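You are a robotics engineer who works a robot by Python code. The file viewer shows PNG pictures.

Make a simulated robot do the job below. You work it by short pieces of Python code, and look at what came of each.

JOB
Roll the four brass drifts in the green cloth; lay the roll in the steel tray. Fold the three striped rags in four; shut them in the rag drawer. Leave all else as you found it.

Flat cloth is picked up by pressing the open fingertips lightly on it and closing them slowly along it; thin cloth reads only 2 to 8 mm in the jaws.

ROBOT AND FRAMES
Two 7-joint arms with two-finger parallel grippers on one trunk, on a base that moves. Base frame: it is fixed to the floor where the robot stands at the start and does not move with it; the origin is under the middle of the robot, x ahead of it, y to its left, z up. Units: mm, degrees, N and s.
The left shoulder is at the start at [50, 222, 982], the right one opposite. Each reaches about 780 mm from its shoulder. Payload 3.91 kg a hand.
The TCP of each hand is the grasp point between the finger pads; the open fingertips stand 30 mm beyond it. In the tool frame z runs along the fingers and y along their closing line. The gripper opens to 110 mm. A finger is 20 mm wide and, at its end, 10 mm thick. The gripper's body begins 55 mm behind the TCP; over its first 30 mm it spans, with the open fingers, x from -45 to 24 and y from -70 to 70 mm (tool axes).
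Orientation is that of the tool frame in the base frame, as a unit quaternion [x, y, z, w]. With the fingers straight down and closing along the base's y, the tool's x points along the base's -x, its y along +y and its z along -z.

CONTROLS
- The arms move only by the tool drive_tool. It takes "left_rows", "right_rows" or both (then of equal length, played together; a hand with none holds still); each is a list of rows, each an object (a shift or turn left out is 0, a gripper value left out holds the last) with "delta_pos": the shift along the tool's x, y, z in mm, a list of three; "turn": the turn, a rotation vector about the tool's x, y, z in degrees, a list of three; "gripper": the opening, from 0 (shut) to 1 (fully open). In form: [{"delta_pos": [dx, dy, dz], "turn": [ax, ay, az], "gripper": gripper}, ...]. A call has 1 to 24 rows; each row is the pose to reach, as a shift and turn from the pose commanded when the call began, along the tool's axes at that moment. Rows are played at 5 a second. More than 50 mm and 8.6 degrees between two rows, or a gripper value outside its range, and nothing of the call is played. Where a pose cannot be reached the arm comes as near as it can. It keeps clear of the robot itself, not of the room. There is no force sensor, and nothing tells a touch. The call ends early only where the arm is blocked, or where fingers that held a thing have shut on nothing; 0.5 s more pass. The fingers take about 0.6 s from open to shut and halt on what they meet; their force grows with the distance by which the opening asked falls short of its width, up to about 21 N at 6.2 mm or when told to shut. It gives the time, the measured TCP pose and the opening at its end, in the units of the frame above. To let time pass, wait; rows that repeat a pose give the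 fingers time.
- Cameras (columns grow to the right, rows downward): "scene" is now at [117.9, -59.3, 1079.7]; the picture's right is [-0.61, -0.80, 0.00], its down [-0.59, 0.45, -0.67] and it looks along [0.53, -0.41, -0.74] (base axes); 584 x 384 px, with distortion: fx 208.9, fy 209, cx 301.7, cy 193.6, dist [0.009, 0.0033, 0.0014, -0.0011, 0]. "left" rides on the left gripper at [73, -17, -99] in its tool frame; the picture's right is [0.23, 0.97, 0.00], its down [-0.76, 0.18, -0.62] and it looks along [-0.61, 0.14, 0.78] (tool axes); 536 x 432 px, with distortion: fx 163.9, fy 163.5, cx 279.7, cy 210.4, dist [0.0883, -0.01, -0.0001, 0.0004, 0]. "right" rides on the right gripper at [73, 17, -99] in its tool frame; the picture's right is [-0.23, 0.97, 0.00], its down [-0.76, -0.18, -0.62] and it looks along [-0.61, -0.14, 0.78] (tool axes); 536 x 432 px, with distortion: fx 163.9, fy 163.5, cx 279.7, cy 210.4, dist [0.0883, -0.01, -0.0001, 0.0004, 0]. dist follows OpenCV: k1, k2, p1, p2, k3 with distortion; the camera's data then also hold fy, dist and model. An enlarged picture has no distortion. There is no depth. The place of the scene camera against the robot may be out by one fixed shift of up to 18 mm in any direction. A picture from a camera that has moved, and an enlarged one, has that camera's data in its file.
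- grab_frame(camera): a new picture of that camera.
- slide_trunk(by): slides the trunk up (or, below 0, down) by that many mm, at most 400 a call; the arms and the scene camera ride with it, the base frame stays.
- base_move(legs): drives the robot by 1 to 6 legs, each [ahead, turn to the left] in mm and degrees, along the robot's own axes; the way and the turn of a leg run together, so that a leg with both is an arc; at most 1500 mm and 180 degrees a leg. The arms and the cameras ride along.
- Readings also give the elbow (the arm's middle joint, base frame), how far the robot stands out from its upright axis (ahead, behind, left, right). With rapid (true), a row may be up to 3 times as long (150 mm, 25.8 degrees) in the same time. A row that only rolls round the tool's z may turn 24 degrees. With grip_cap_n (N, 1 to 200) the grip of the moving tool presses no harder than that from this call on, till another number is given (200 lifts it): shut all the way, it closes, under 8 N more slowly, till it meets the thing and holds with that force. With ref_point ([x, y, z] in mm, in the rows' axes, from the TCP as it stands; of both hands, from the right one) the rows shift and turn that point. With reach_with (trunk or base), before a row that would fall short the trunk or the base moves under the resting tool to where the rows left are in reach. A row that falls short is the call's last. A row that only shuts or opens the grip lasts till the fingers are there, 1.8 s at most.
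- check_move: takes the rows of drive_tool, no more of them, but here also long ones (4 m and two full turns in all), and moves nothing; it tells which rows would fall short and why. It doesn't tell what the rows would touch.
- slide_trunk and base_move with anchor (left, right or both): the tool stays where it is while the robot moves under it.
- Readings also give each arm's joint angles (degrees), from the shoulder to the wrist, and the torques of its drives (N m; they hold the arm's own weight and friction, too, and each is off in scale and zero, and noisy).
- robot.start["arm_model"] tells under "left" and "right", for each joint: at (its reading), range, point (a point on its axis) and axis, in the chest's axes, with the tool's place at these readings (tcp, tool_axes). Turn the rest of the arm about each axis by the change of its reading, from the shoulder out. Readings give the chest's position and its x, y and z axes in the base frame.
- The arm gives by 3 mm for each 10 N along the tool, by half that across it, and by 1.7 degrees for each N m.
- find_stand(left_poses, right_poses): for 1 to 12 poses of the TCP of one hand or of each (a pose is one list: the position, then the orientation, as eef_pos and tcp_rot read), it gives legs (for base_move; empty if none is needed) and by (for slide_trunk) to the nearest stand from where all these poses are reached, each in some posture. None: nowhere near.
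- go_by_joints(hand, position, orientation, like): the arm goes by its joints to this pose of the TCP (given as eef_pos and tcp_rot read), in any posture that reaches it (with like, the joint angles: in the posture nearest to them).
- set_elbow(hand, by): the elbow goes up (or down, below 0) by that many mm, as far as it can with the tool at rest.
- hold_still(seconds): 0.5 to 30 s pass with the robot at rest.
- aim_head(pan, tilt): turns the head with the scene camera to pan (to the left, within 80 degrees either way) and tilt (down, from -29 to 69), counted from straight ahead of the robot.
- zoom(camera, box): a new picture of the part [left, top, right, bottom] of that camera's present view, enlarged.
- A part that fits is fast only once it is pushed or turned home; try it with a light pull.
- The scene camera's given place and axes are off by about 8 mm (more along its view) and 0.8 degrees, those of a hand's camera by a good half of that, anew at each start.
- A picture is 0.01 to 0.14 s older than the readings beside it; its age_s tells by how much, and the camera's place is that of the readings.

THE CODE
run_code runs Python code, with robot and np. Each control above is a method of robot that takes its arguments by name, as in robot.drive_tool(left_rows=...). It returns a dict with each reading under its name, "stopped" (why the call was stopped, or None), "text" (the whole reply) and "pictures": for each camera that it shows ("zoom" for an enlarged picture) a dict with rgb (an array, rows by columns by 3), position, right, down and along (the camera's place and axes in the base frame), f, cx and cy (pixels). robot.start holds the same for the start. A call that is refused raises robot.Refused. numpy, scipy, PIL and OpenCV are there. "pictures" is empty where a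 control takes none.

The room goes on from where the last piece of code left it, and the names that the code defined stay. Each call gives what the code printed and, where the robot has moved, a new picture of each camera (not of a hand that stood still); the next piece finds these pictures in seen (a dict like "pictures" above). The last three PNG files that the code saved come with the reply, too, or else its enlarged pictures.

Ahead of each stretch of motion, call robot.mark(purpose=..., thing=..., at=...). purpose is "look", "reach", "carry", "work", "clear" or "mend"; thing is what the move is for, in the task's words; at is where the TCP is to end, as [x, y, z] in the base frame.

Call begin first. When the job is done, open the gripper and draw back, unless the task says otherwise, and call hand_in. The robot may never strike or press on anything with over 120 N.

Request:
begin()

```text
The code runs in /workdir/runs/start0.
clock: 0.0
left_eef_pos: [462.7, -52.9, 952.0]
left_tcp_rot: [-0.001, 1.0, 0.0, -0.001]
left_gripper_width: 110.0
left_joint angles: [112.5, -1.1, -92.3, 62.6, 111.4, -97.9, 64.9]
left_joint torques: [13.05, 2.24, 4.95, -1.82, -0.01, -0.01, 0.05]
left_elbow: [325.0, 196.0, 1095.0]
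right_eef_pos: [325.3, -398.0, 903.5]
right_tcp_rot: [0.0, 1.0, 0.002, 0.0]
right_gripper_width: 110.0
right_joint angles: [7.3, 106.6, 4.3, 115.8, 110.1, -93.1, 26.0]
right_joint torques: [4.69, 8.34, 5.44, -1.1, 0.03, -0.04, -0.07]
right_elbow: [59.0, -507.0, 1071.0]
trunk travel left (down, up): [-224.0, 258.0]
robot x, y, heading: [-0.6, 2.8, 0.2]
stands out: [510.0, 290.0, 290.0, 580.0]
chest position: [-0.0, -0.0, 982.4]
chest axes: [[1.0, 0.0, 0.0], [0.0, 1.0, 0.0], [0.0, 0.0, 1.0]]
head pan, tilt: [-37.3, 48.0]
at 0 s; pictures: scene, right, left
```

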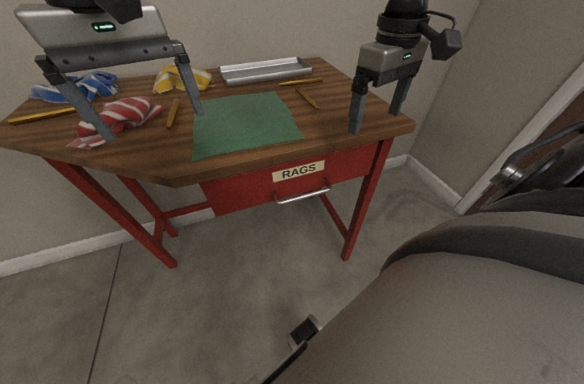

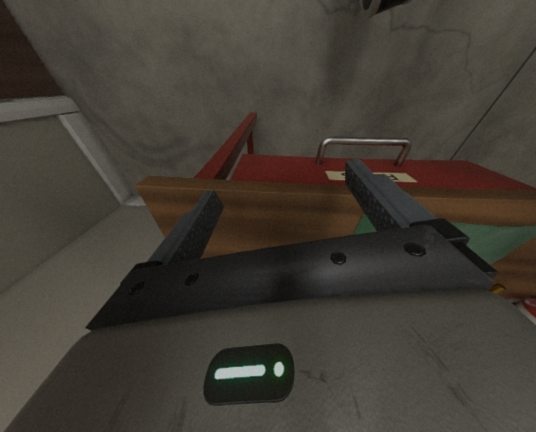

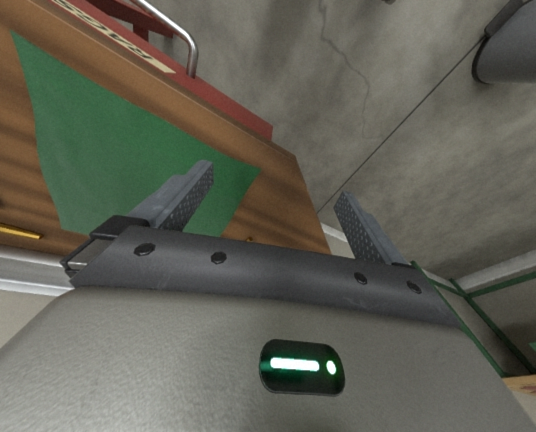

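```python
import numpy as np, json
from PIL import Image
print(robot.start.keys())
for k,v in robot.start.items():
    if k not in ('pictures','text'): print(k, v)
for c,p in robot.start['pictures'].items():
    print(c,{k:v for k,v in p.items() if k!='rgb'})
print([m for m in dir(robot) if not m.startswith('_')])
z=robot.zoom(camera='scene',box=[0,30,220,175])
z=robot.zoom(camera='scene',box=[150,30,430,215])
```

```text
dict_keys(['stopped', 'text', 'clock', 'left_eef_pos', 'left_tcp_rot', 'left_gripper_width', 'left_joint angles', 'left_joint torques', 'left_elbow', 'right_eef_pos', 'right_tcp_rot', 'right_gripper_width', 'right_joint angles', 'right_joint torques', 'right_elbow', 'trunk travel left (down, up)', 'robot x, y, heading', 'stands out', 'chest position', 'chest axes', 'head pan, tilt', 'pictures', 'arm_model'])
stopped None
clock 0.0
left_eef_pos [462.7, -52.9, 952.0]
left_tcp_rot [-0.001, 1.0, 0.0, -0.001]
left_gripper_width 110.0
left_joint angles [112.5, -1.1, -92.3, 62.6, 111.4, -97.9, 64.9]
left_joint torques [13.05, 2.24, 4.95, -1.82, -0.01, -0.01, 0.05]
left_elbow [325.0, 196.0, 1095.0]
right_eef_pos [325.3, -398.0, 903.5]
right_tcp_rot [0.0, 1.0, 0.002, 0.0]
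right_gripper_width 110.0
right_joint angles [7.3, 106.6, 4.3, 115.8, 110.1, -93.1, 26.0]
right_joint torques [4.69, 8.34, 5.44, -1.1, 0.03, -0.04, -0.07]
right_elbow [59.0, -507.0, 1071.0]
trunk travel left (down, up) [-224.0, 258.0]
robot x, y, heading [-0.6, 2.8, 0.2]
stands out [510.0, 290.0, 290.0, 580.0]
chest position [-0.0, -0.0, 982.4]
chest axes [[1.0, 0.0, 0.0], [0.0, 1.0, 0.0], [0.0, 0.0, 1.0]]
head pan, tilt [-37.3, 48.0]
arm_model {'left': {'at': [112.48, -1.12, -92.26, 62.62, 111.36, -97.87, 64.88], 'range': [[-66.0, 170.0], [-23.0, 147.0], [-147.0, 147.0], [2.0, 144.0], [-164.0, 164.0], [-115.0, 115.0], [-172.0, 172.0]], 'point': [[50.0, 157.8, 0.0], [50.0, 222.2, 0.0], [132.5, 220.5, 34.1], [324.9, 196.4, 112.9], [380.2, 122.7, 132.7], [462.9, -52.8, 159.5], [462.8, -52.8, 104.5]], 'axis': [[0.0, -1.0, 0.0], [-0.3824, 0.0, 0.924], [-0.9238, 0.0196, -0.3823], [0.3828, 0.0394, -0.923], [-0.4221, 0.8961, -0.1368], [-0.9047, -0.426, 0.0012], [0.0011, 0.0004, 1.0]], 'slides': [False, False, False, False, False, False, False], 'tcp': [462.7, -52.9, -30.5], 'tool_axes': [[-1.0, -0.0017, 0.0011], [-0.0017, 1.0, -0.0004], [-0.0011, -0.0004, -1.0]]}, 'right': {'at': [7.34, 106.56, 4.29, 115.78, 110.11, -93.13, 25.96], 'range': [[-66.0, 170.0], [-23.0, 147.0], [-147.0, 147.0], [2.0, 144.0], [-164.0, 164.0], [-115.0, 115.0], [-172.0, 172.0]], 'point': [[50.0, -157.8, 0.0], [50.0, -222.2, 0.0], [46.7, -307.8, 25.2], [58.8, -507.1, 88.1], [149.4, -483.9, 100.1], [325.3, -398.5, 111.0], [325.3, -398.4, 56.0]], 'axis': [[0.0, -1.0, 0.0], [-0.9918, 0.0, -0.1278], [-0.0364, -0.9585, 0.2827], [-0.1964, 0.2843, 0.9384], [0.8981, 0.4361, 0.0559], [0.4369, -0.8995, -0.0025], [0.0, 0.0028, -1.0]], 'slides': [False, False, False, False, False, False, False], 'tcp': [325.3, -398.0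, -79.0], 'tool_axes': [[-1.0, 0.0008, 0.0], [0.0008, 1.0, 0.0028], [0.0, 0.0028, -1.0]]}}
scene {'position': array([ 117.9,  -59.3, 1079.7]), 'right': array([-0.6057, -0.7957,  0.    ]), 'down': array([-0.5913,  0.4501, -0.6691]), 'along': array([ 0.5324, -0.4053, -0.7432]), 'f': 208.9, 'cx': 301.7, 'cy': 193.6, 'fy': 209.0, 'dist': array([ 0.009 ,  0.0033,  0.0014, -0.0011,  0.    ]), 'model': 'radial', 'age_s': 0.034}
right {'position': array([ 251.9, -381.1, 1002.4]), 'right': array([0.2287, 0.9735, 0.0046]), 'down': array([ 0.7616, -0.1818,  0.622 ]), 'along': array([ 0.6064, -0.1388, -0.7829]), 'f': 163.9, 'cx': 279.7, 'cy': 210.4, 'fy': 163.5, 'dist': array([ 0.0883, -0.01  , -0.0001,  0.0004,  0.    ]), 'model': 'radial', 'age_s': 0.03}
left {'position': array([ 389.3,  -70. , 1051. ]), 'right': array([-0.228 ,  0.9737,  0.0019]), 'down': array([0.7624, 0.1773, 0.6224]), 'along': array([ 0.6056,  0.1435, -0.7827]), 'f': 163.9, 'cx': 279.7, 'cy': 210.4, 'fy': 163.5, 'dist': array([ 0.0883, -0.01  , -0.0001,  0.0004,  0.    ]), 'model': 'radial', 'age_s': 0.041}
['Refused', 'start']
at 0 s; pictures: 002_zoom.png, 003_zoom.png
```

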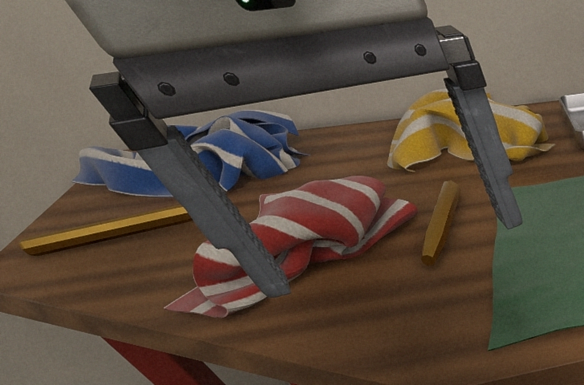

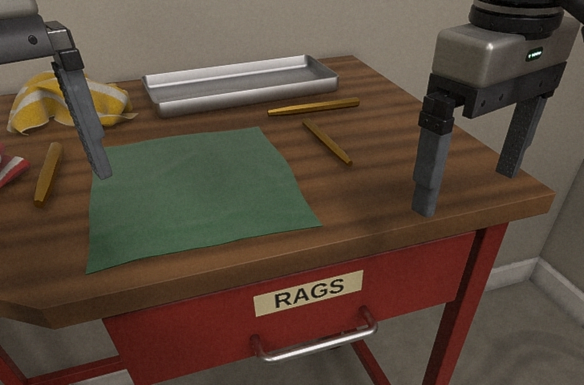

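```python
import cv2, os
from scipy.spatial.transform import Rotation as R
def Kof(p):
    return np.array([[p['f'],0,p['cx']],[0,p.get('fy',p['f']),p['cy']],[0,0,1.]])
def distof(p):
    d=p.get('dist',None)
    return np.zeros(5) if d is None else np.array(d,float)
def Rof(p):
    M=np.array([p['right'],p['down'],p['along']],float)
    u,s,vt=np.linalg.svd(M); return u@vt
def ray(p,uv):
    n=cv2.undistortPointsIter(np.array(uv,float).reshape(-1,1,2),Kof(p),distof(p),None,None,(cv2.TERM_CRITERIA_COUNT|cv2.TERM_CRITERIA_EPS,100,1e-9)).reshape(-1,2)
    d=np.c_[n,np.ones(len(n))]@Rof(p)
    return d/np.linalg.norm(d,axis=1,keepdims=True)
def onz(p,uv,z):
    d=ray(p,uv); o=np.array(p['position'],float)
    return o+d*((z-o[2])/d[:,2])[:,None]
def proj(p,P):
    P=np.array(P,float).reshape(-1,3)
    c=(P-np.array(p['position']))@Rof(p).T
    uv,_=cv2.projectPoints(c,np.zeros(3),np.zeros(3),Kof(p),distof(p))
    return uv.reshape(-1,2)
def tri(obs):
    A=np.zeros((3,3));b=np.zeros(3);L=[]
    for p,uv in obs:
        d=ray(p,[uv])[0];o=np.array(p['position'],float);M=np.eye(3)-np.outer(d,d);A+=M;b+=M@o;L.append((o,M))
    X=np.linalg.solve(A,b)
    return X,[round(float(np.linalg.norm(M@(X-o))),1) for o,M in L]
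def save(img,name,s=1):
    if s!=1: img=cv2.resize(img,None,fx=s,fy=s,interpolation=cv2.INTER_CUBIC)
    Image.fromarray(np.ascontiguousarray(img).astype(np.uint8)).save(name)
np.set_printoptions(precision=1,suppress=True,linewidth=160)
S0=robot.start['pictures']
save(S0['scene']['rgb'],'s0.png',2.5)
save(S0['left']['rgb'],'l0.png',2.5)
save(S0['right']['rgb'],'r0.png',2.5)
print(z['pictures'].keys(), {k:v for k,v in z['pictures']['zoom'].items() if k!='rgb'})
```

```text
dict_keys(['zoom']) {'position': array([ 117.9,  -59.3, 1079.7]), 'right': array([-0.6, -0.8,  0. ]), 'down': array([-0.6,  0.5, -0.7]), 'along': array([ 0.5, -0.4, -0.7]), 'f': 436.5, 'cx': 315.2, 'cy': 340.3, 'age_s': 0.034}
at 0 s; pictures: s0.png, l0.png, r0.png
```

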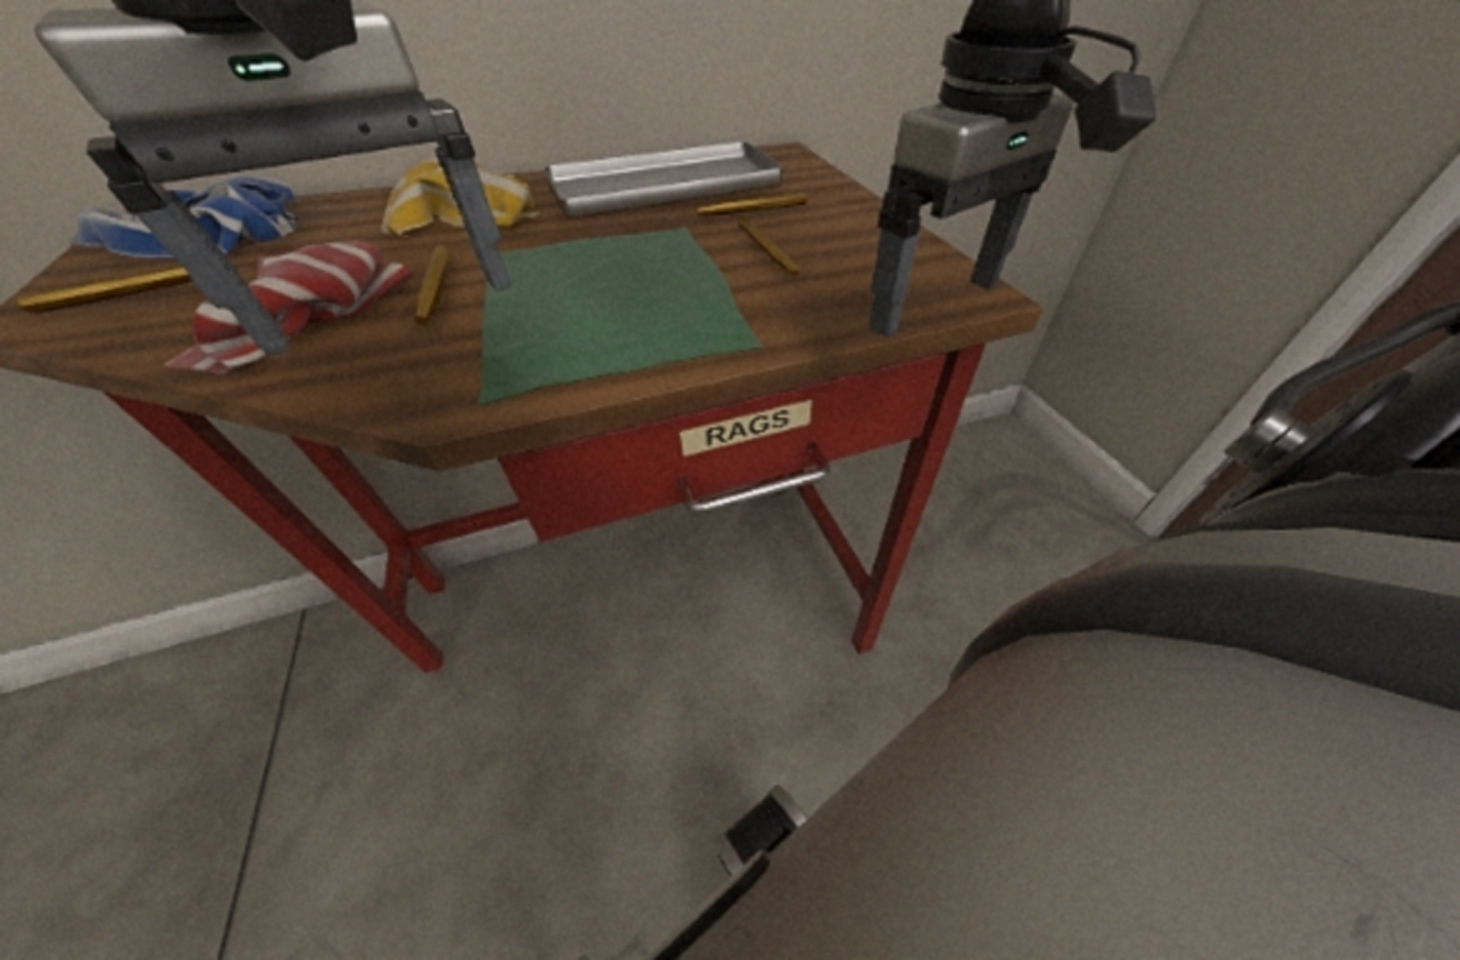

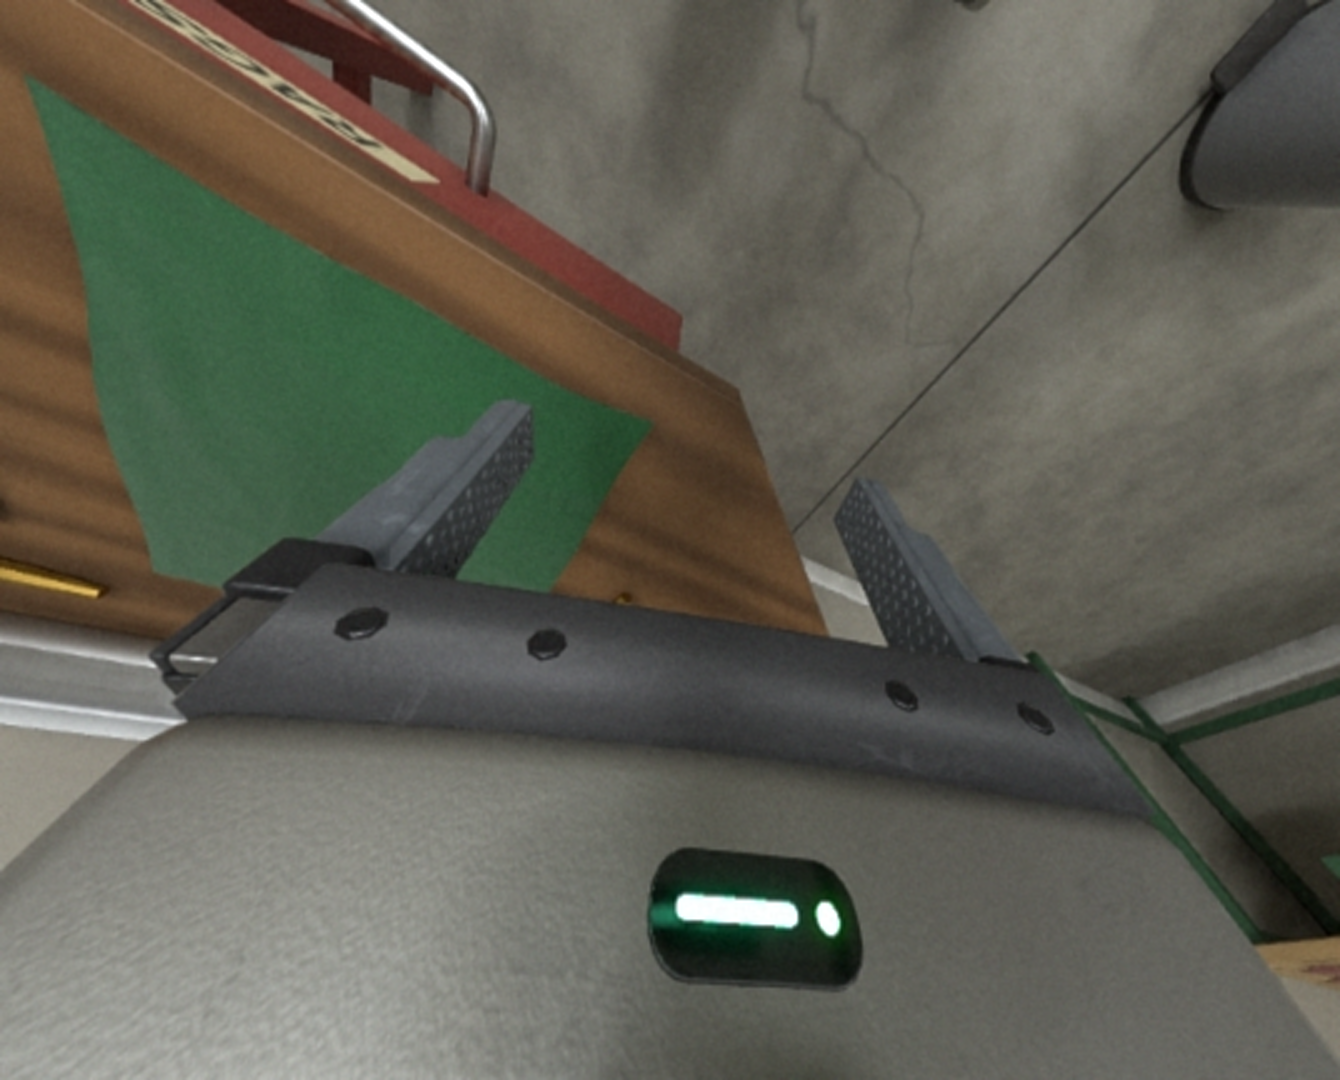

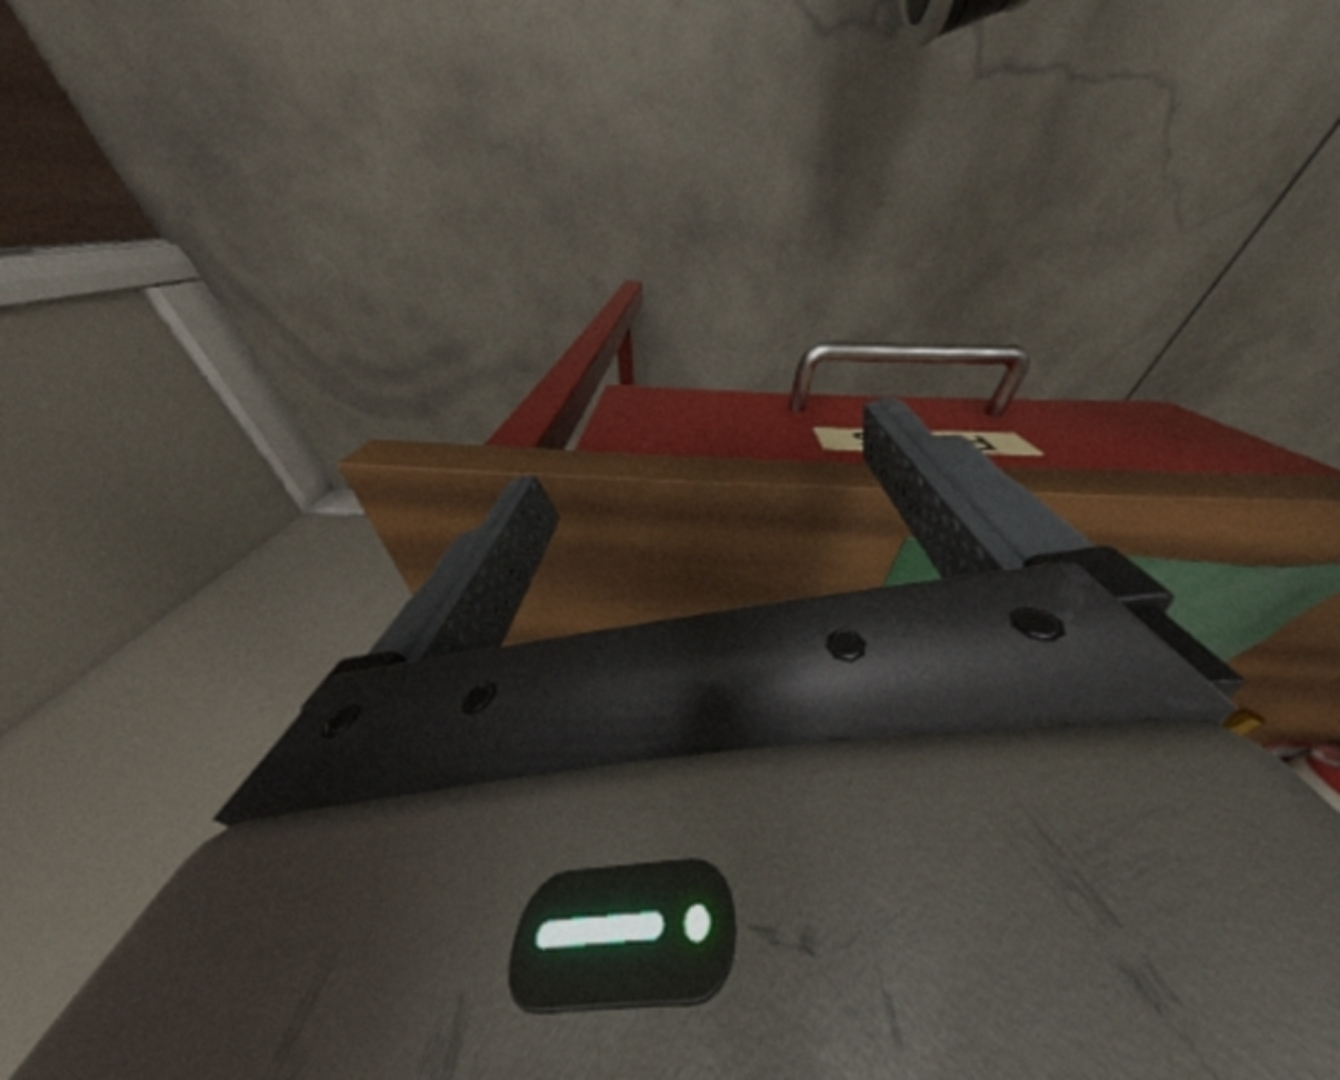

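```python
s,l,r=S0['scene'],S0['left'],S0['right']
def u(x,y,k=2.5): return ((x+.5)/k-.5,(y+.5)/k-.5)
print('cloth FL',tri([(s,u(479,402)),(l,u(652,424))]))
print('cloth FR',tri([(s,u(760,346)),(l,u(25,74)),(r,u(911,535))]))
print('cloth BR',tri([(s,u(686,229)),(l,u(154,571))]))
print('bench R corner',tri([(s,u(1040,305)),(r,u(341,464))]))
print('bench L corner',tri([(s,u(441,443)),(l,u(740,390))]))
print('handle L base',tri([(s,u(684,484)),(l,u(478,190)),(r,u(995,411))]))
print('handle R base',tri([(s,u(812,452)),(r,u(797,407))]))
print('handle L bend',tri([(s,u(697,506)),(l,u(478,100)),(r,u(1020,356))]))
print('handle R bend',tri([(s,u(826,470)),(r,u(812,354))]))
print('drawer BL',tri([(s,u(540,540)),(l,u(682,316)),(r,u(1172,403))]))
print('drawer BR',tri([(s,u(912,437)),(r,u(607,386))]))
print('leg foot',tri([(s,u(863,653)),(r,u(634,283))]))
print('label',tri([(s,u(684,456)),(l,u(440,181)),(r,u(1015,432))]))
# fingertips check
for hand in ('left','right'):
    P=np.array(robot.start[hand+'_eef_pos']);Rm=R.from_quat(robot.start[hand+'_tcp_rot']).as_matrix()
    for sy in (-1,1):
        pts=[P+Rm@np.array([x,sy*y,30]) for x in (-10,10) for y in (55,65)]
        print(hand,sy,'scene',(proj(s,pts)*2.5+.75).round().tolist(),'own',(proj(S0[hand],pts)*2.5+.75).round().tolist())
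```

```text
cloth FL (array([495.1, -77.9, 825.6]), [4.5, 4.5])
cloth FR (array([ 423.8, -299.5,  824.7]), [1.8, 0.7, 1.3])
cloth BR (array([ 697.5, -395.4,  814.8]), [2.8, 2.8])
bench R corner (array([ 321.3, -572.1,  817.1]), [5.6, 5.6])
bench L corner (array([461.5, -38.6, 830.7]), [8.4, 8.4])
handle L base (array([ 423.8, -203.8,  711.2]), [3.3, 2.8, 1.1])
handle R base (array([ 387.4, -337.5,  704.9]), [0.4, 0.4])
handle L bend (array([ 386.7, -197.5,  715.5]), [3.5, 3.0, 2.0])
handle R bend (array([ 351.9, -325.6,  713.3]), [1.9, 1.9])
drawer BL (array([464.5, -70. , 687.3]), [4.4, 4.3, 1.4])
drawer BR (array([ 358.9, -479.7,  663. ]), [6.1, 6.1])
leg foot (array([ 367.9, -547.5,  -21. ]), [0.3, 0.3])
label (array([ 422.6, -209. ,  745.7]), [2.4, 2.0, 1.0])
left -1 scene [[471.0, 282.0], [487.0, 277.0], [482.0, 295.0], [498.0, 290.0]] own [[540.0, 460.0], [510.0, 454.0], [539.0, 407.0], [505.0, 399.0]]
left 1 scene [[258.0, 341.0], [235.0, 348.0], [263.0, 359.0], [239.0, 366.0]] own [[830.0, 516.0], [854.0, 521.0], [854.0, 473.0], [880.0, 478.0]]
right -1 scene [[976.0, 280.0], [984.0, 277.0], [997.0, 290.0], [1005.0, 286.0]] own [[569.0, 517.0], [545.0, 522.0], [545.0, 474.0], [519.0, 479.0]]
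right 1 scene [[883.0, 324.0], [873.0, 328.0], [903.0, 336.0], [894.0, 340.0]] own [[859.0, 460.0], [889.0, 454.0], [860.0, 406.0], [893.0, 398.0]]
at 0 s; pictures: none, as the robot has not moved
```

```python
def ortho(p,z,xr,yr,res=1.0,grid=50,name=None,ang=0.0,org=(0,0)):
    # image: up = +x', left = +y' of frame turned by ang about org
    xs=np.arange(xr[1],xr[0],-res);ys=np.arange(yr[1],yr[0],-res)
    X,Y=np.meshgrid(xs,ys,indexing='ij')
    c,s_=np.cos(np.radians(ang)),np.sin(np.radians(ang))
    P=np.c_[org[0]+c*X.ravel()-s_*Y.ravel(),org[1]+s_*X.ravel()+c*Y.ravel(),np.full(X.size,z)]
    C=(P-np.array(p['position']))@Rof(p).T
    zc=np.maximum(C[:,2],1e-3);x=C[:,0]/zc;y=C[:,1]/zc;r2=x*x+y*y
    k1,k2,p1,p2,k3=distof(p);f=1+k1*r2+k2*r2**2
    xd=x*f+2*p1*x*y+p2*(r2+2*x*x);yd=y*f+p1*(r2+2*y*y)+2*p2*x*y
    K=Kof(p);mu=(K[0,0]*xd+K[0,2]);mv=(K[1,1]*yd+K[1,2])
    bad=(C[:,2]<=0)|(r2>5.5);mu[bad]=-10;mv[bad]=-10
    im=cv2.remap(np.ascontiguousarray(p['rgb']),mu.reshape(X.shape).astype(np.float32),mv.reshape(X.shape).astype(np.float32),cv2.INTER_CUBIC)
    if grid:
        ov=im.copy()
        for gx in np.arange(np.ceil(xr[0]/grid)*grid,xr[1],grid):
            v=int(round((xr[1]-gx)/res));cv2.line(ov,(0,v),(im.shape[1],v),(255,255,255),1)
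        for gy in np.arange(np.ceil(yr[0]/grid)*grid,yr[1],grid):
            v=int(round((yr[1]-gy)/res));cv2.line(ov,(v,0),(v,im.shape[0]),(255,255,255),1)
        im=cv2.addWeighted(im,.75,ov,.25,0)
        for gx in np.arange(np.ceil(xr[0]/grid)*grid,xr[1],grid):
            v=int(round((xr[1]-gx)/res));cv2.putText(im,str(int(gx)),(2,v-2),cv2.FONT_HERSHEY_SIMPLEX,.4,(0,255,255),1)
        for gy in np.arange(np.ceil(yr[0]/grid)*grid,yr[1],grid):
            v=int(round((yr[1]-gy)/res));cv2.putText(im,str(int(gy)),(v+2,12),cv2.FONT_HERSHEY_SIMPLEX,.4,(0,255,255),1)
    if name: save(im,name)
    return im
_=ortho(s,820,(250,1150),(-750,450),1.0,name='o.png')
```

```text
at 0 s; pictures: o.png
```

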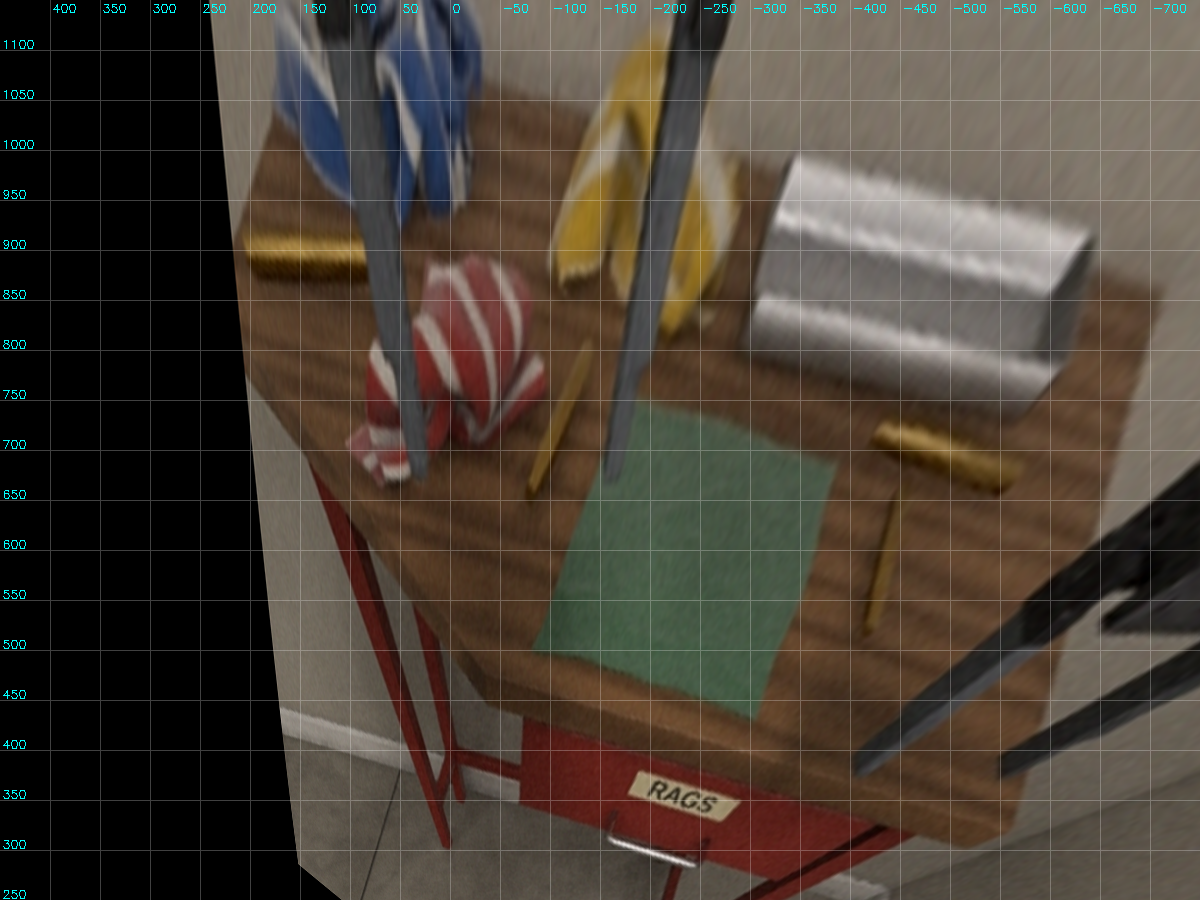

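```python
import time
robot.mark(purpose='look',thing='bench with drifts, cloth and rags',at=[463,-53,1182])
o=robot.slide_trunk(by=230)
o=robot.aim_head(pan=-14,tilt=42)
print(o['text'])
S1=robot.grab_frame(camera='scene')['pictures']['scene']
L1=robot.grab_frame(camera='left')['pictures']['left']
R1=robot.grab_frame(camera='right')['pictures']['right']
save(S1['rgb'],'s1.png',2.5)
_=ortho(S1,820,(250,1150),(-750,450),1.0,name='o.png')
```

```text
clock: 4.8
left_eef_pos: [462.5, -53.1, 1181.9]
left_tcp_rot: [-0.001, 1.0, 0.0, -0.001]
left_gripper_width: 110.0
left_joint angles: [112.4, -1.2, -92.1, 62.6, 111.2, -98.0, 64.9]
left_joint torques: [13.38, 2.34, 4.88, -1.68, -0.01, 0.0, 0.0]
left_elbow: [325.0, 196.0, 1325.0]
right_eef_pos: [325.2, -398.2, 1133.2]
right_tcp_rot: [0.0, 1.0, 0.002, 0.0]
right_gripper_width: 110.0
right_joint angles: [7.5, 106.5, 4.2, 115.8, 110.1, -93.2, 25.9]
right_joint torques: [4.75, 8.66, 5.38, -1.12, 0.04, -0.04, -0.1]
right_elbow: [59.0, -507.0, 1300.0]
trunk travel left (down, up): [-454.0, 28.0]
robot x, y, heading: [-0.6, 2.8, 0.2]
stands out: [510.0, 290.0, 290.0, 580.0]
chest position: [-0.0, -0.0, 1212.2]
chest axes: [[1.0, 0.0, 0.0], [0.0, 1.0, 0.0], [0.0, 0.0, 1.0]]
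head pan, tilt: [-14.0, 42.0]
at 5 s; pictures: scene, right, left, s1.png, o.png
```

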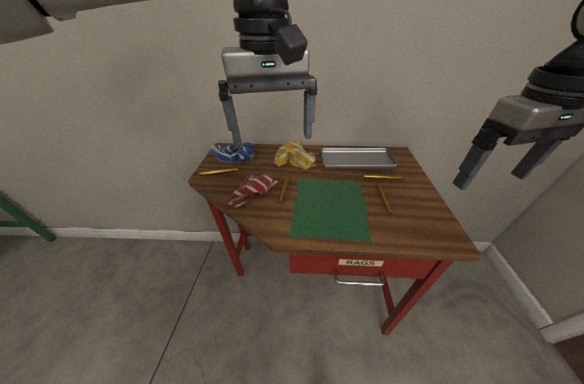

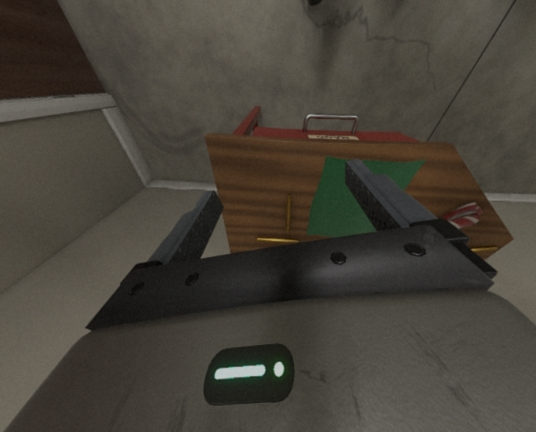

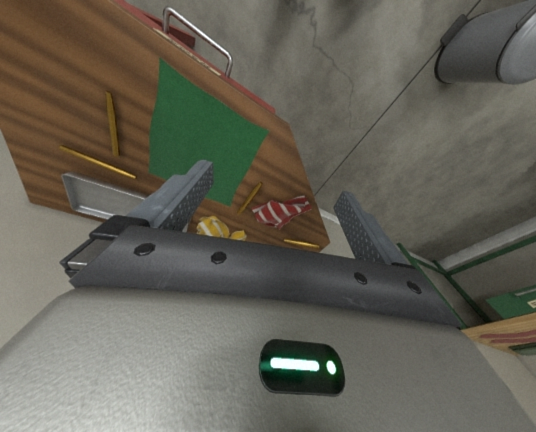

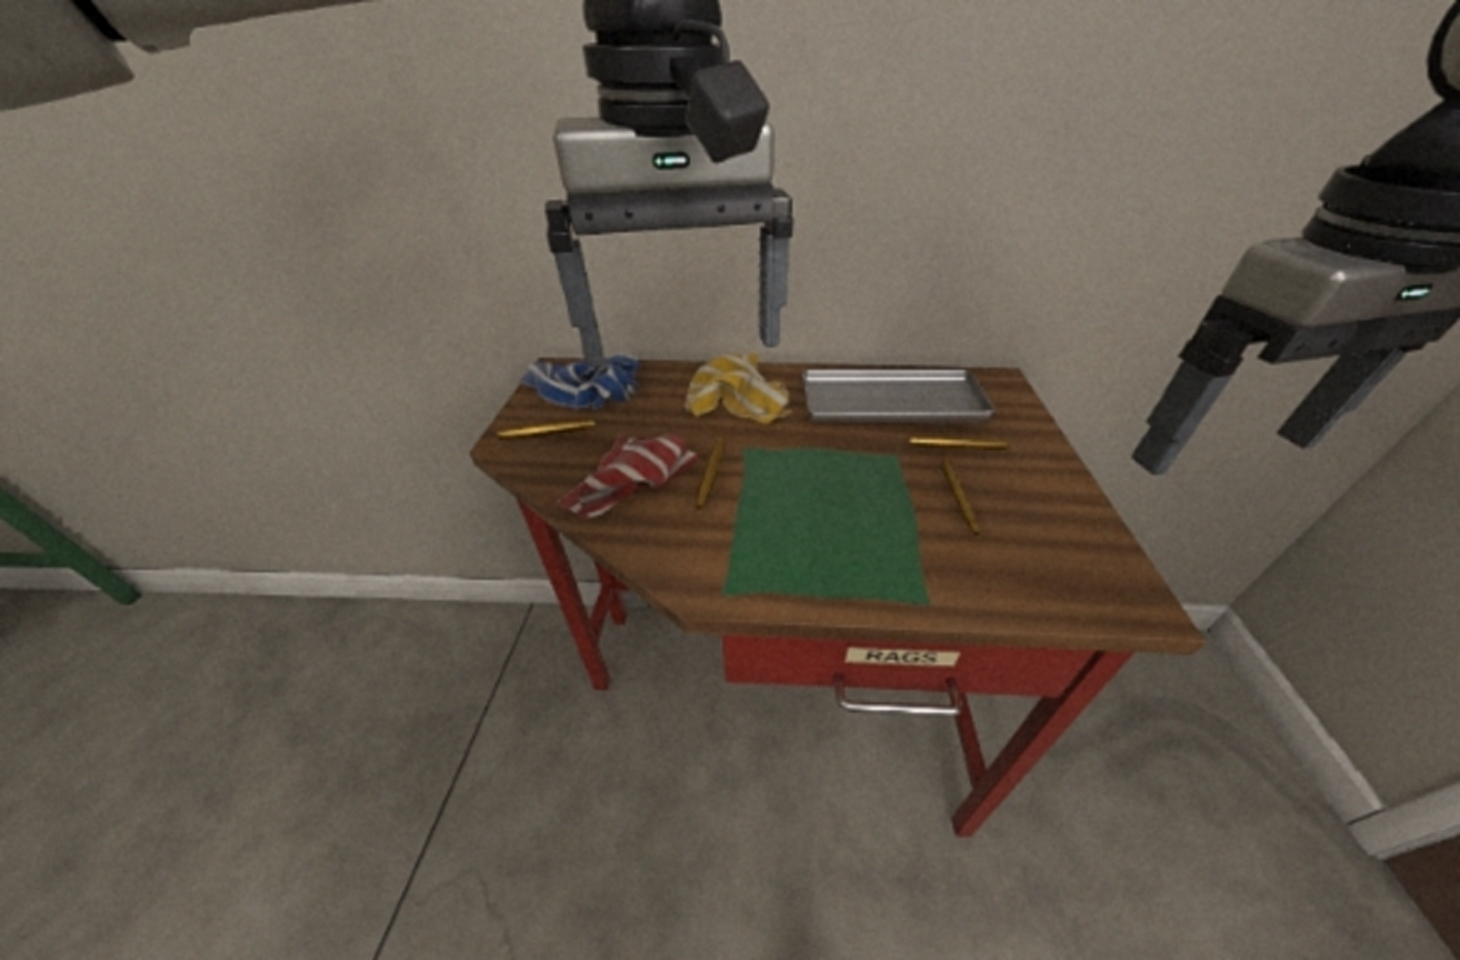

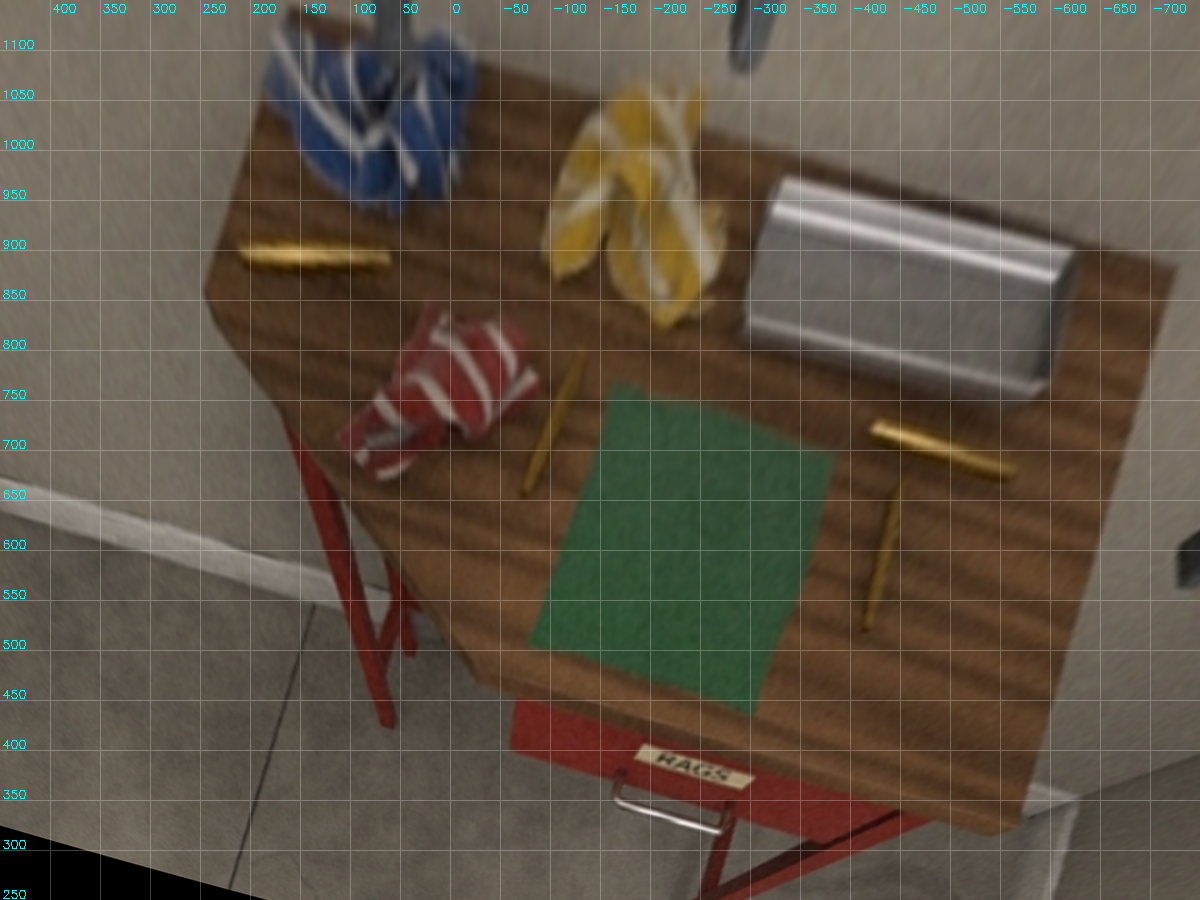

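```python
def zoom(cam,box):
    return robot.zoom(camera=cam,box=[int(round(b)) for b in box])['pictures']['zoom']
Za=zoom('scene',[185,135,305,214])
Zb=zoom('scene',[280,135,420,227])
Zc=zoom('scene',[260,170,440,290])
save(Za['rgb'],'a.png',2);save(Zb['rgb'],'b.png',2);save(Zc['rgb'],'c.png',2)
print({k:v for k,v in S1.items() if k!='rgb'})
```

```text
{'position': array([ 141.7,  -25.3, 1320. ]), 'right': array([-0.2, -1. ,  0. ]), 'down': array([-0.6,  0.2, -0.7]), 'along': array([ 0.7, -0.2, -0.7]), 'f': 208.9, 'cx': 301.7, 'cy': 193.6, 'fy': 209.0, 'dist': array([ 0.,  0.,  0., -0.,  0.]), 'model': 'radial', 'age_s': 0.033}
at 5 s; pictures: a.png, b.png, c.png
```

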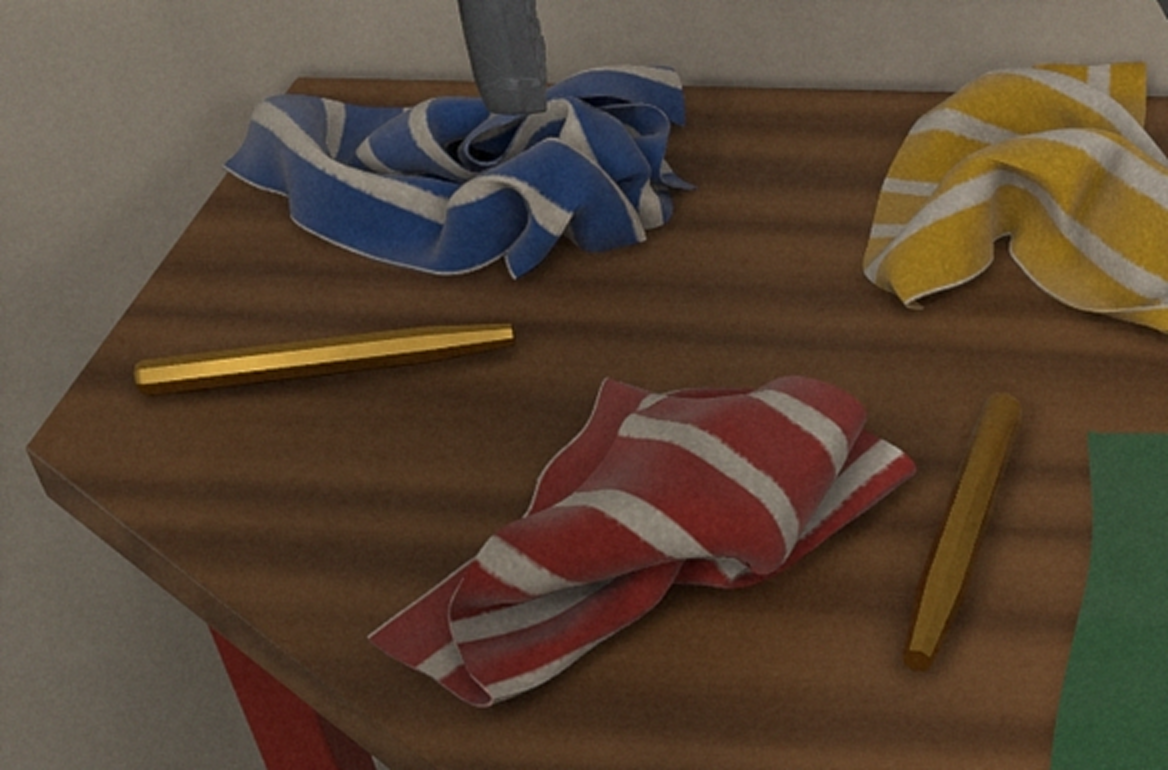

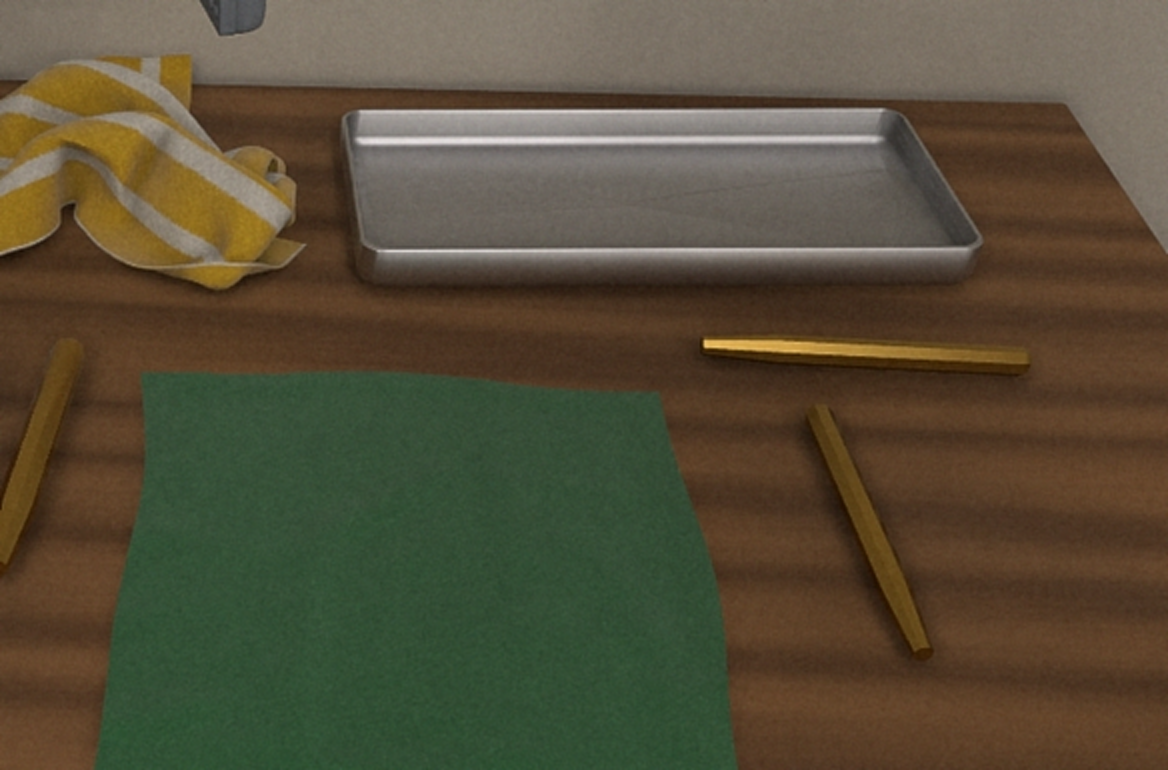

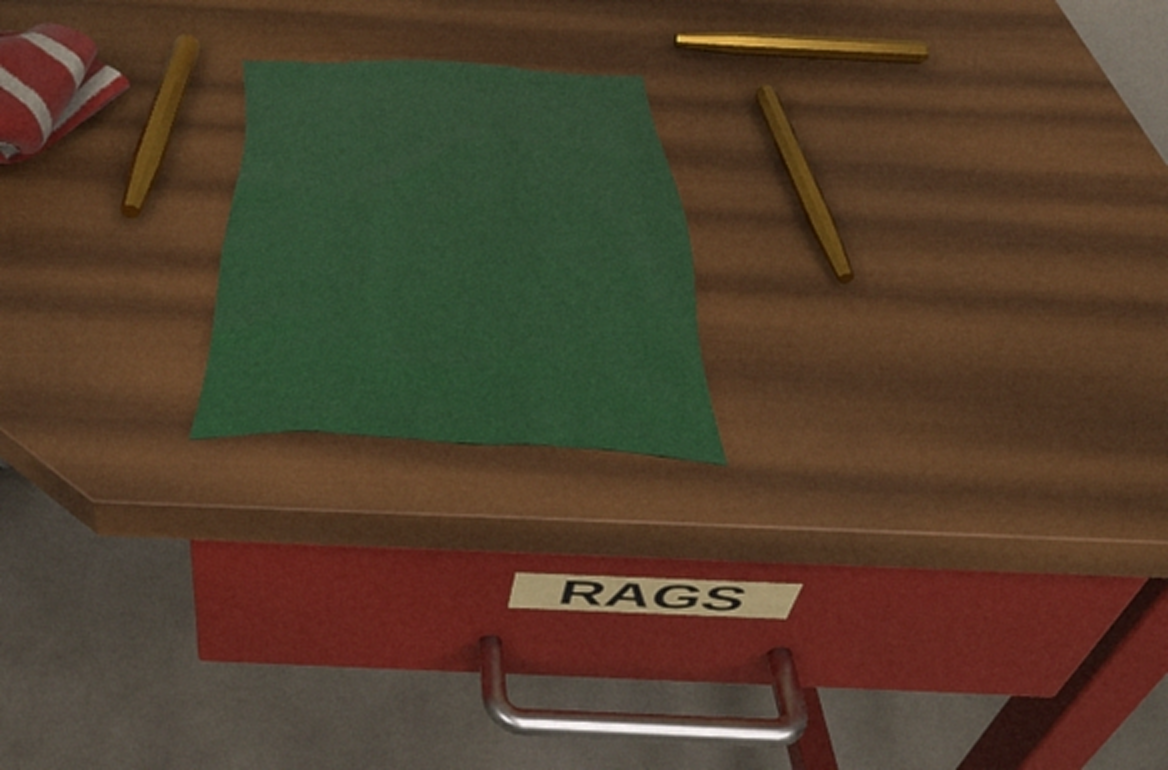

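```python
Zl1=zoom('left',[120,10,340,187])
Zl2=zoom('left',[10,80,230,257])
Zr1=zoom('right',[195,90,395,251])
Zr2=zoom('right',[335,110,525,263])
def two(a,b): return np.hstack([a['rgb'],b['rgb']])
save(Zl1['rgb'],'a.png',2);save(Zl2['rgb'],'b.png',2);save(two(Zr1,Zr2),'c.png',1.5)
```

```text
at 5 s; pictures: a.png, b.png, c.png
```

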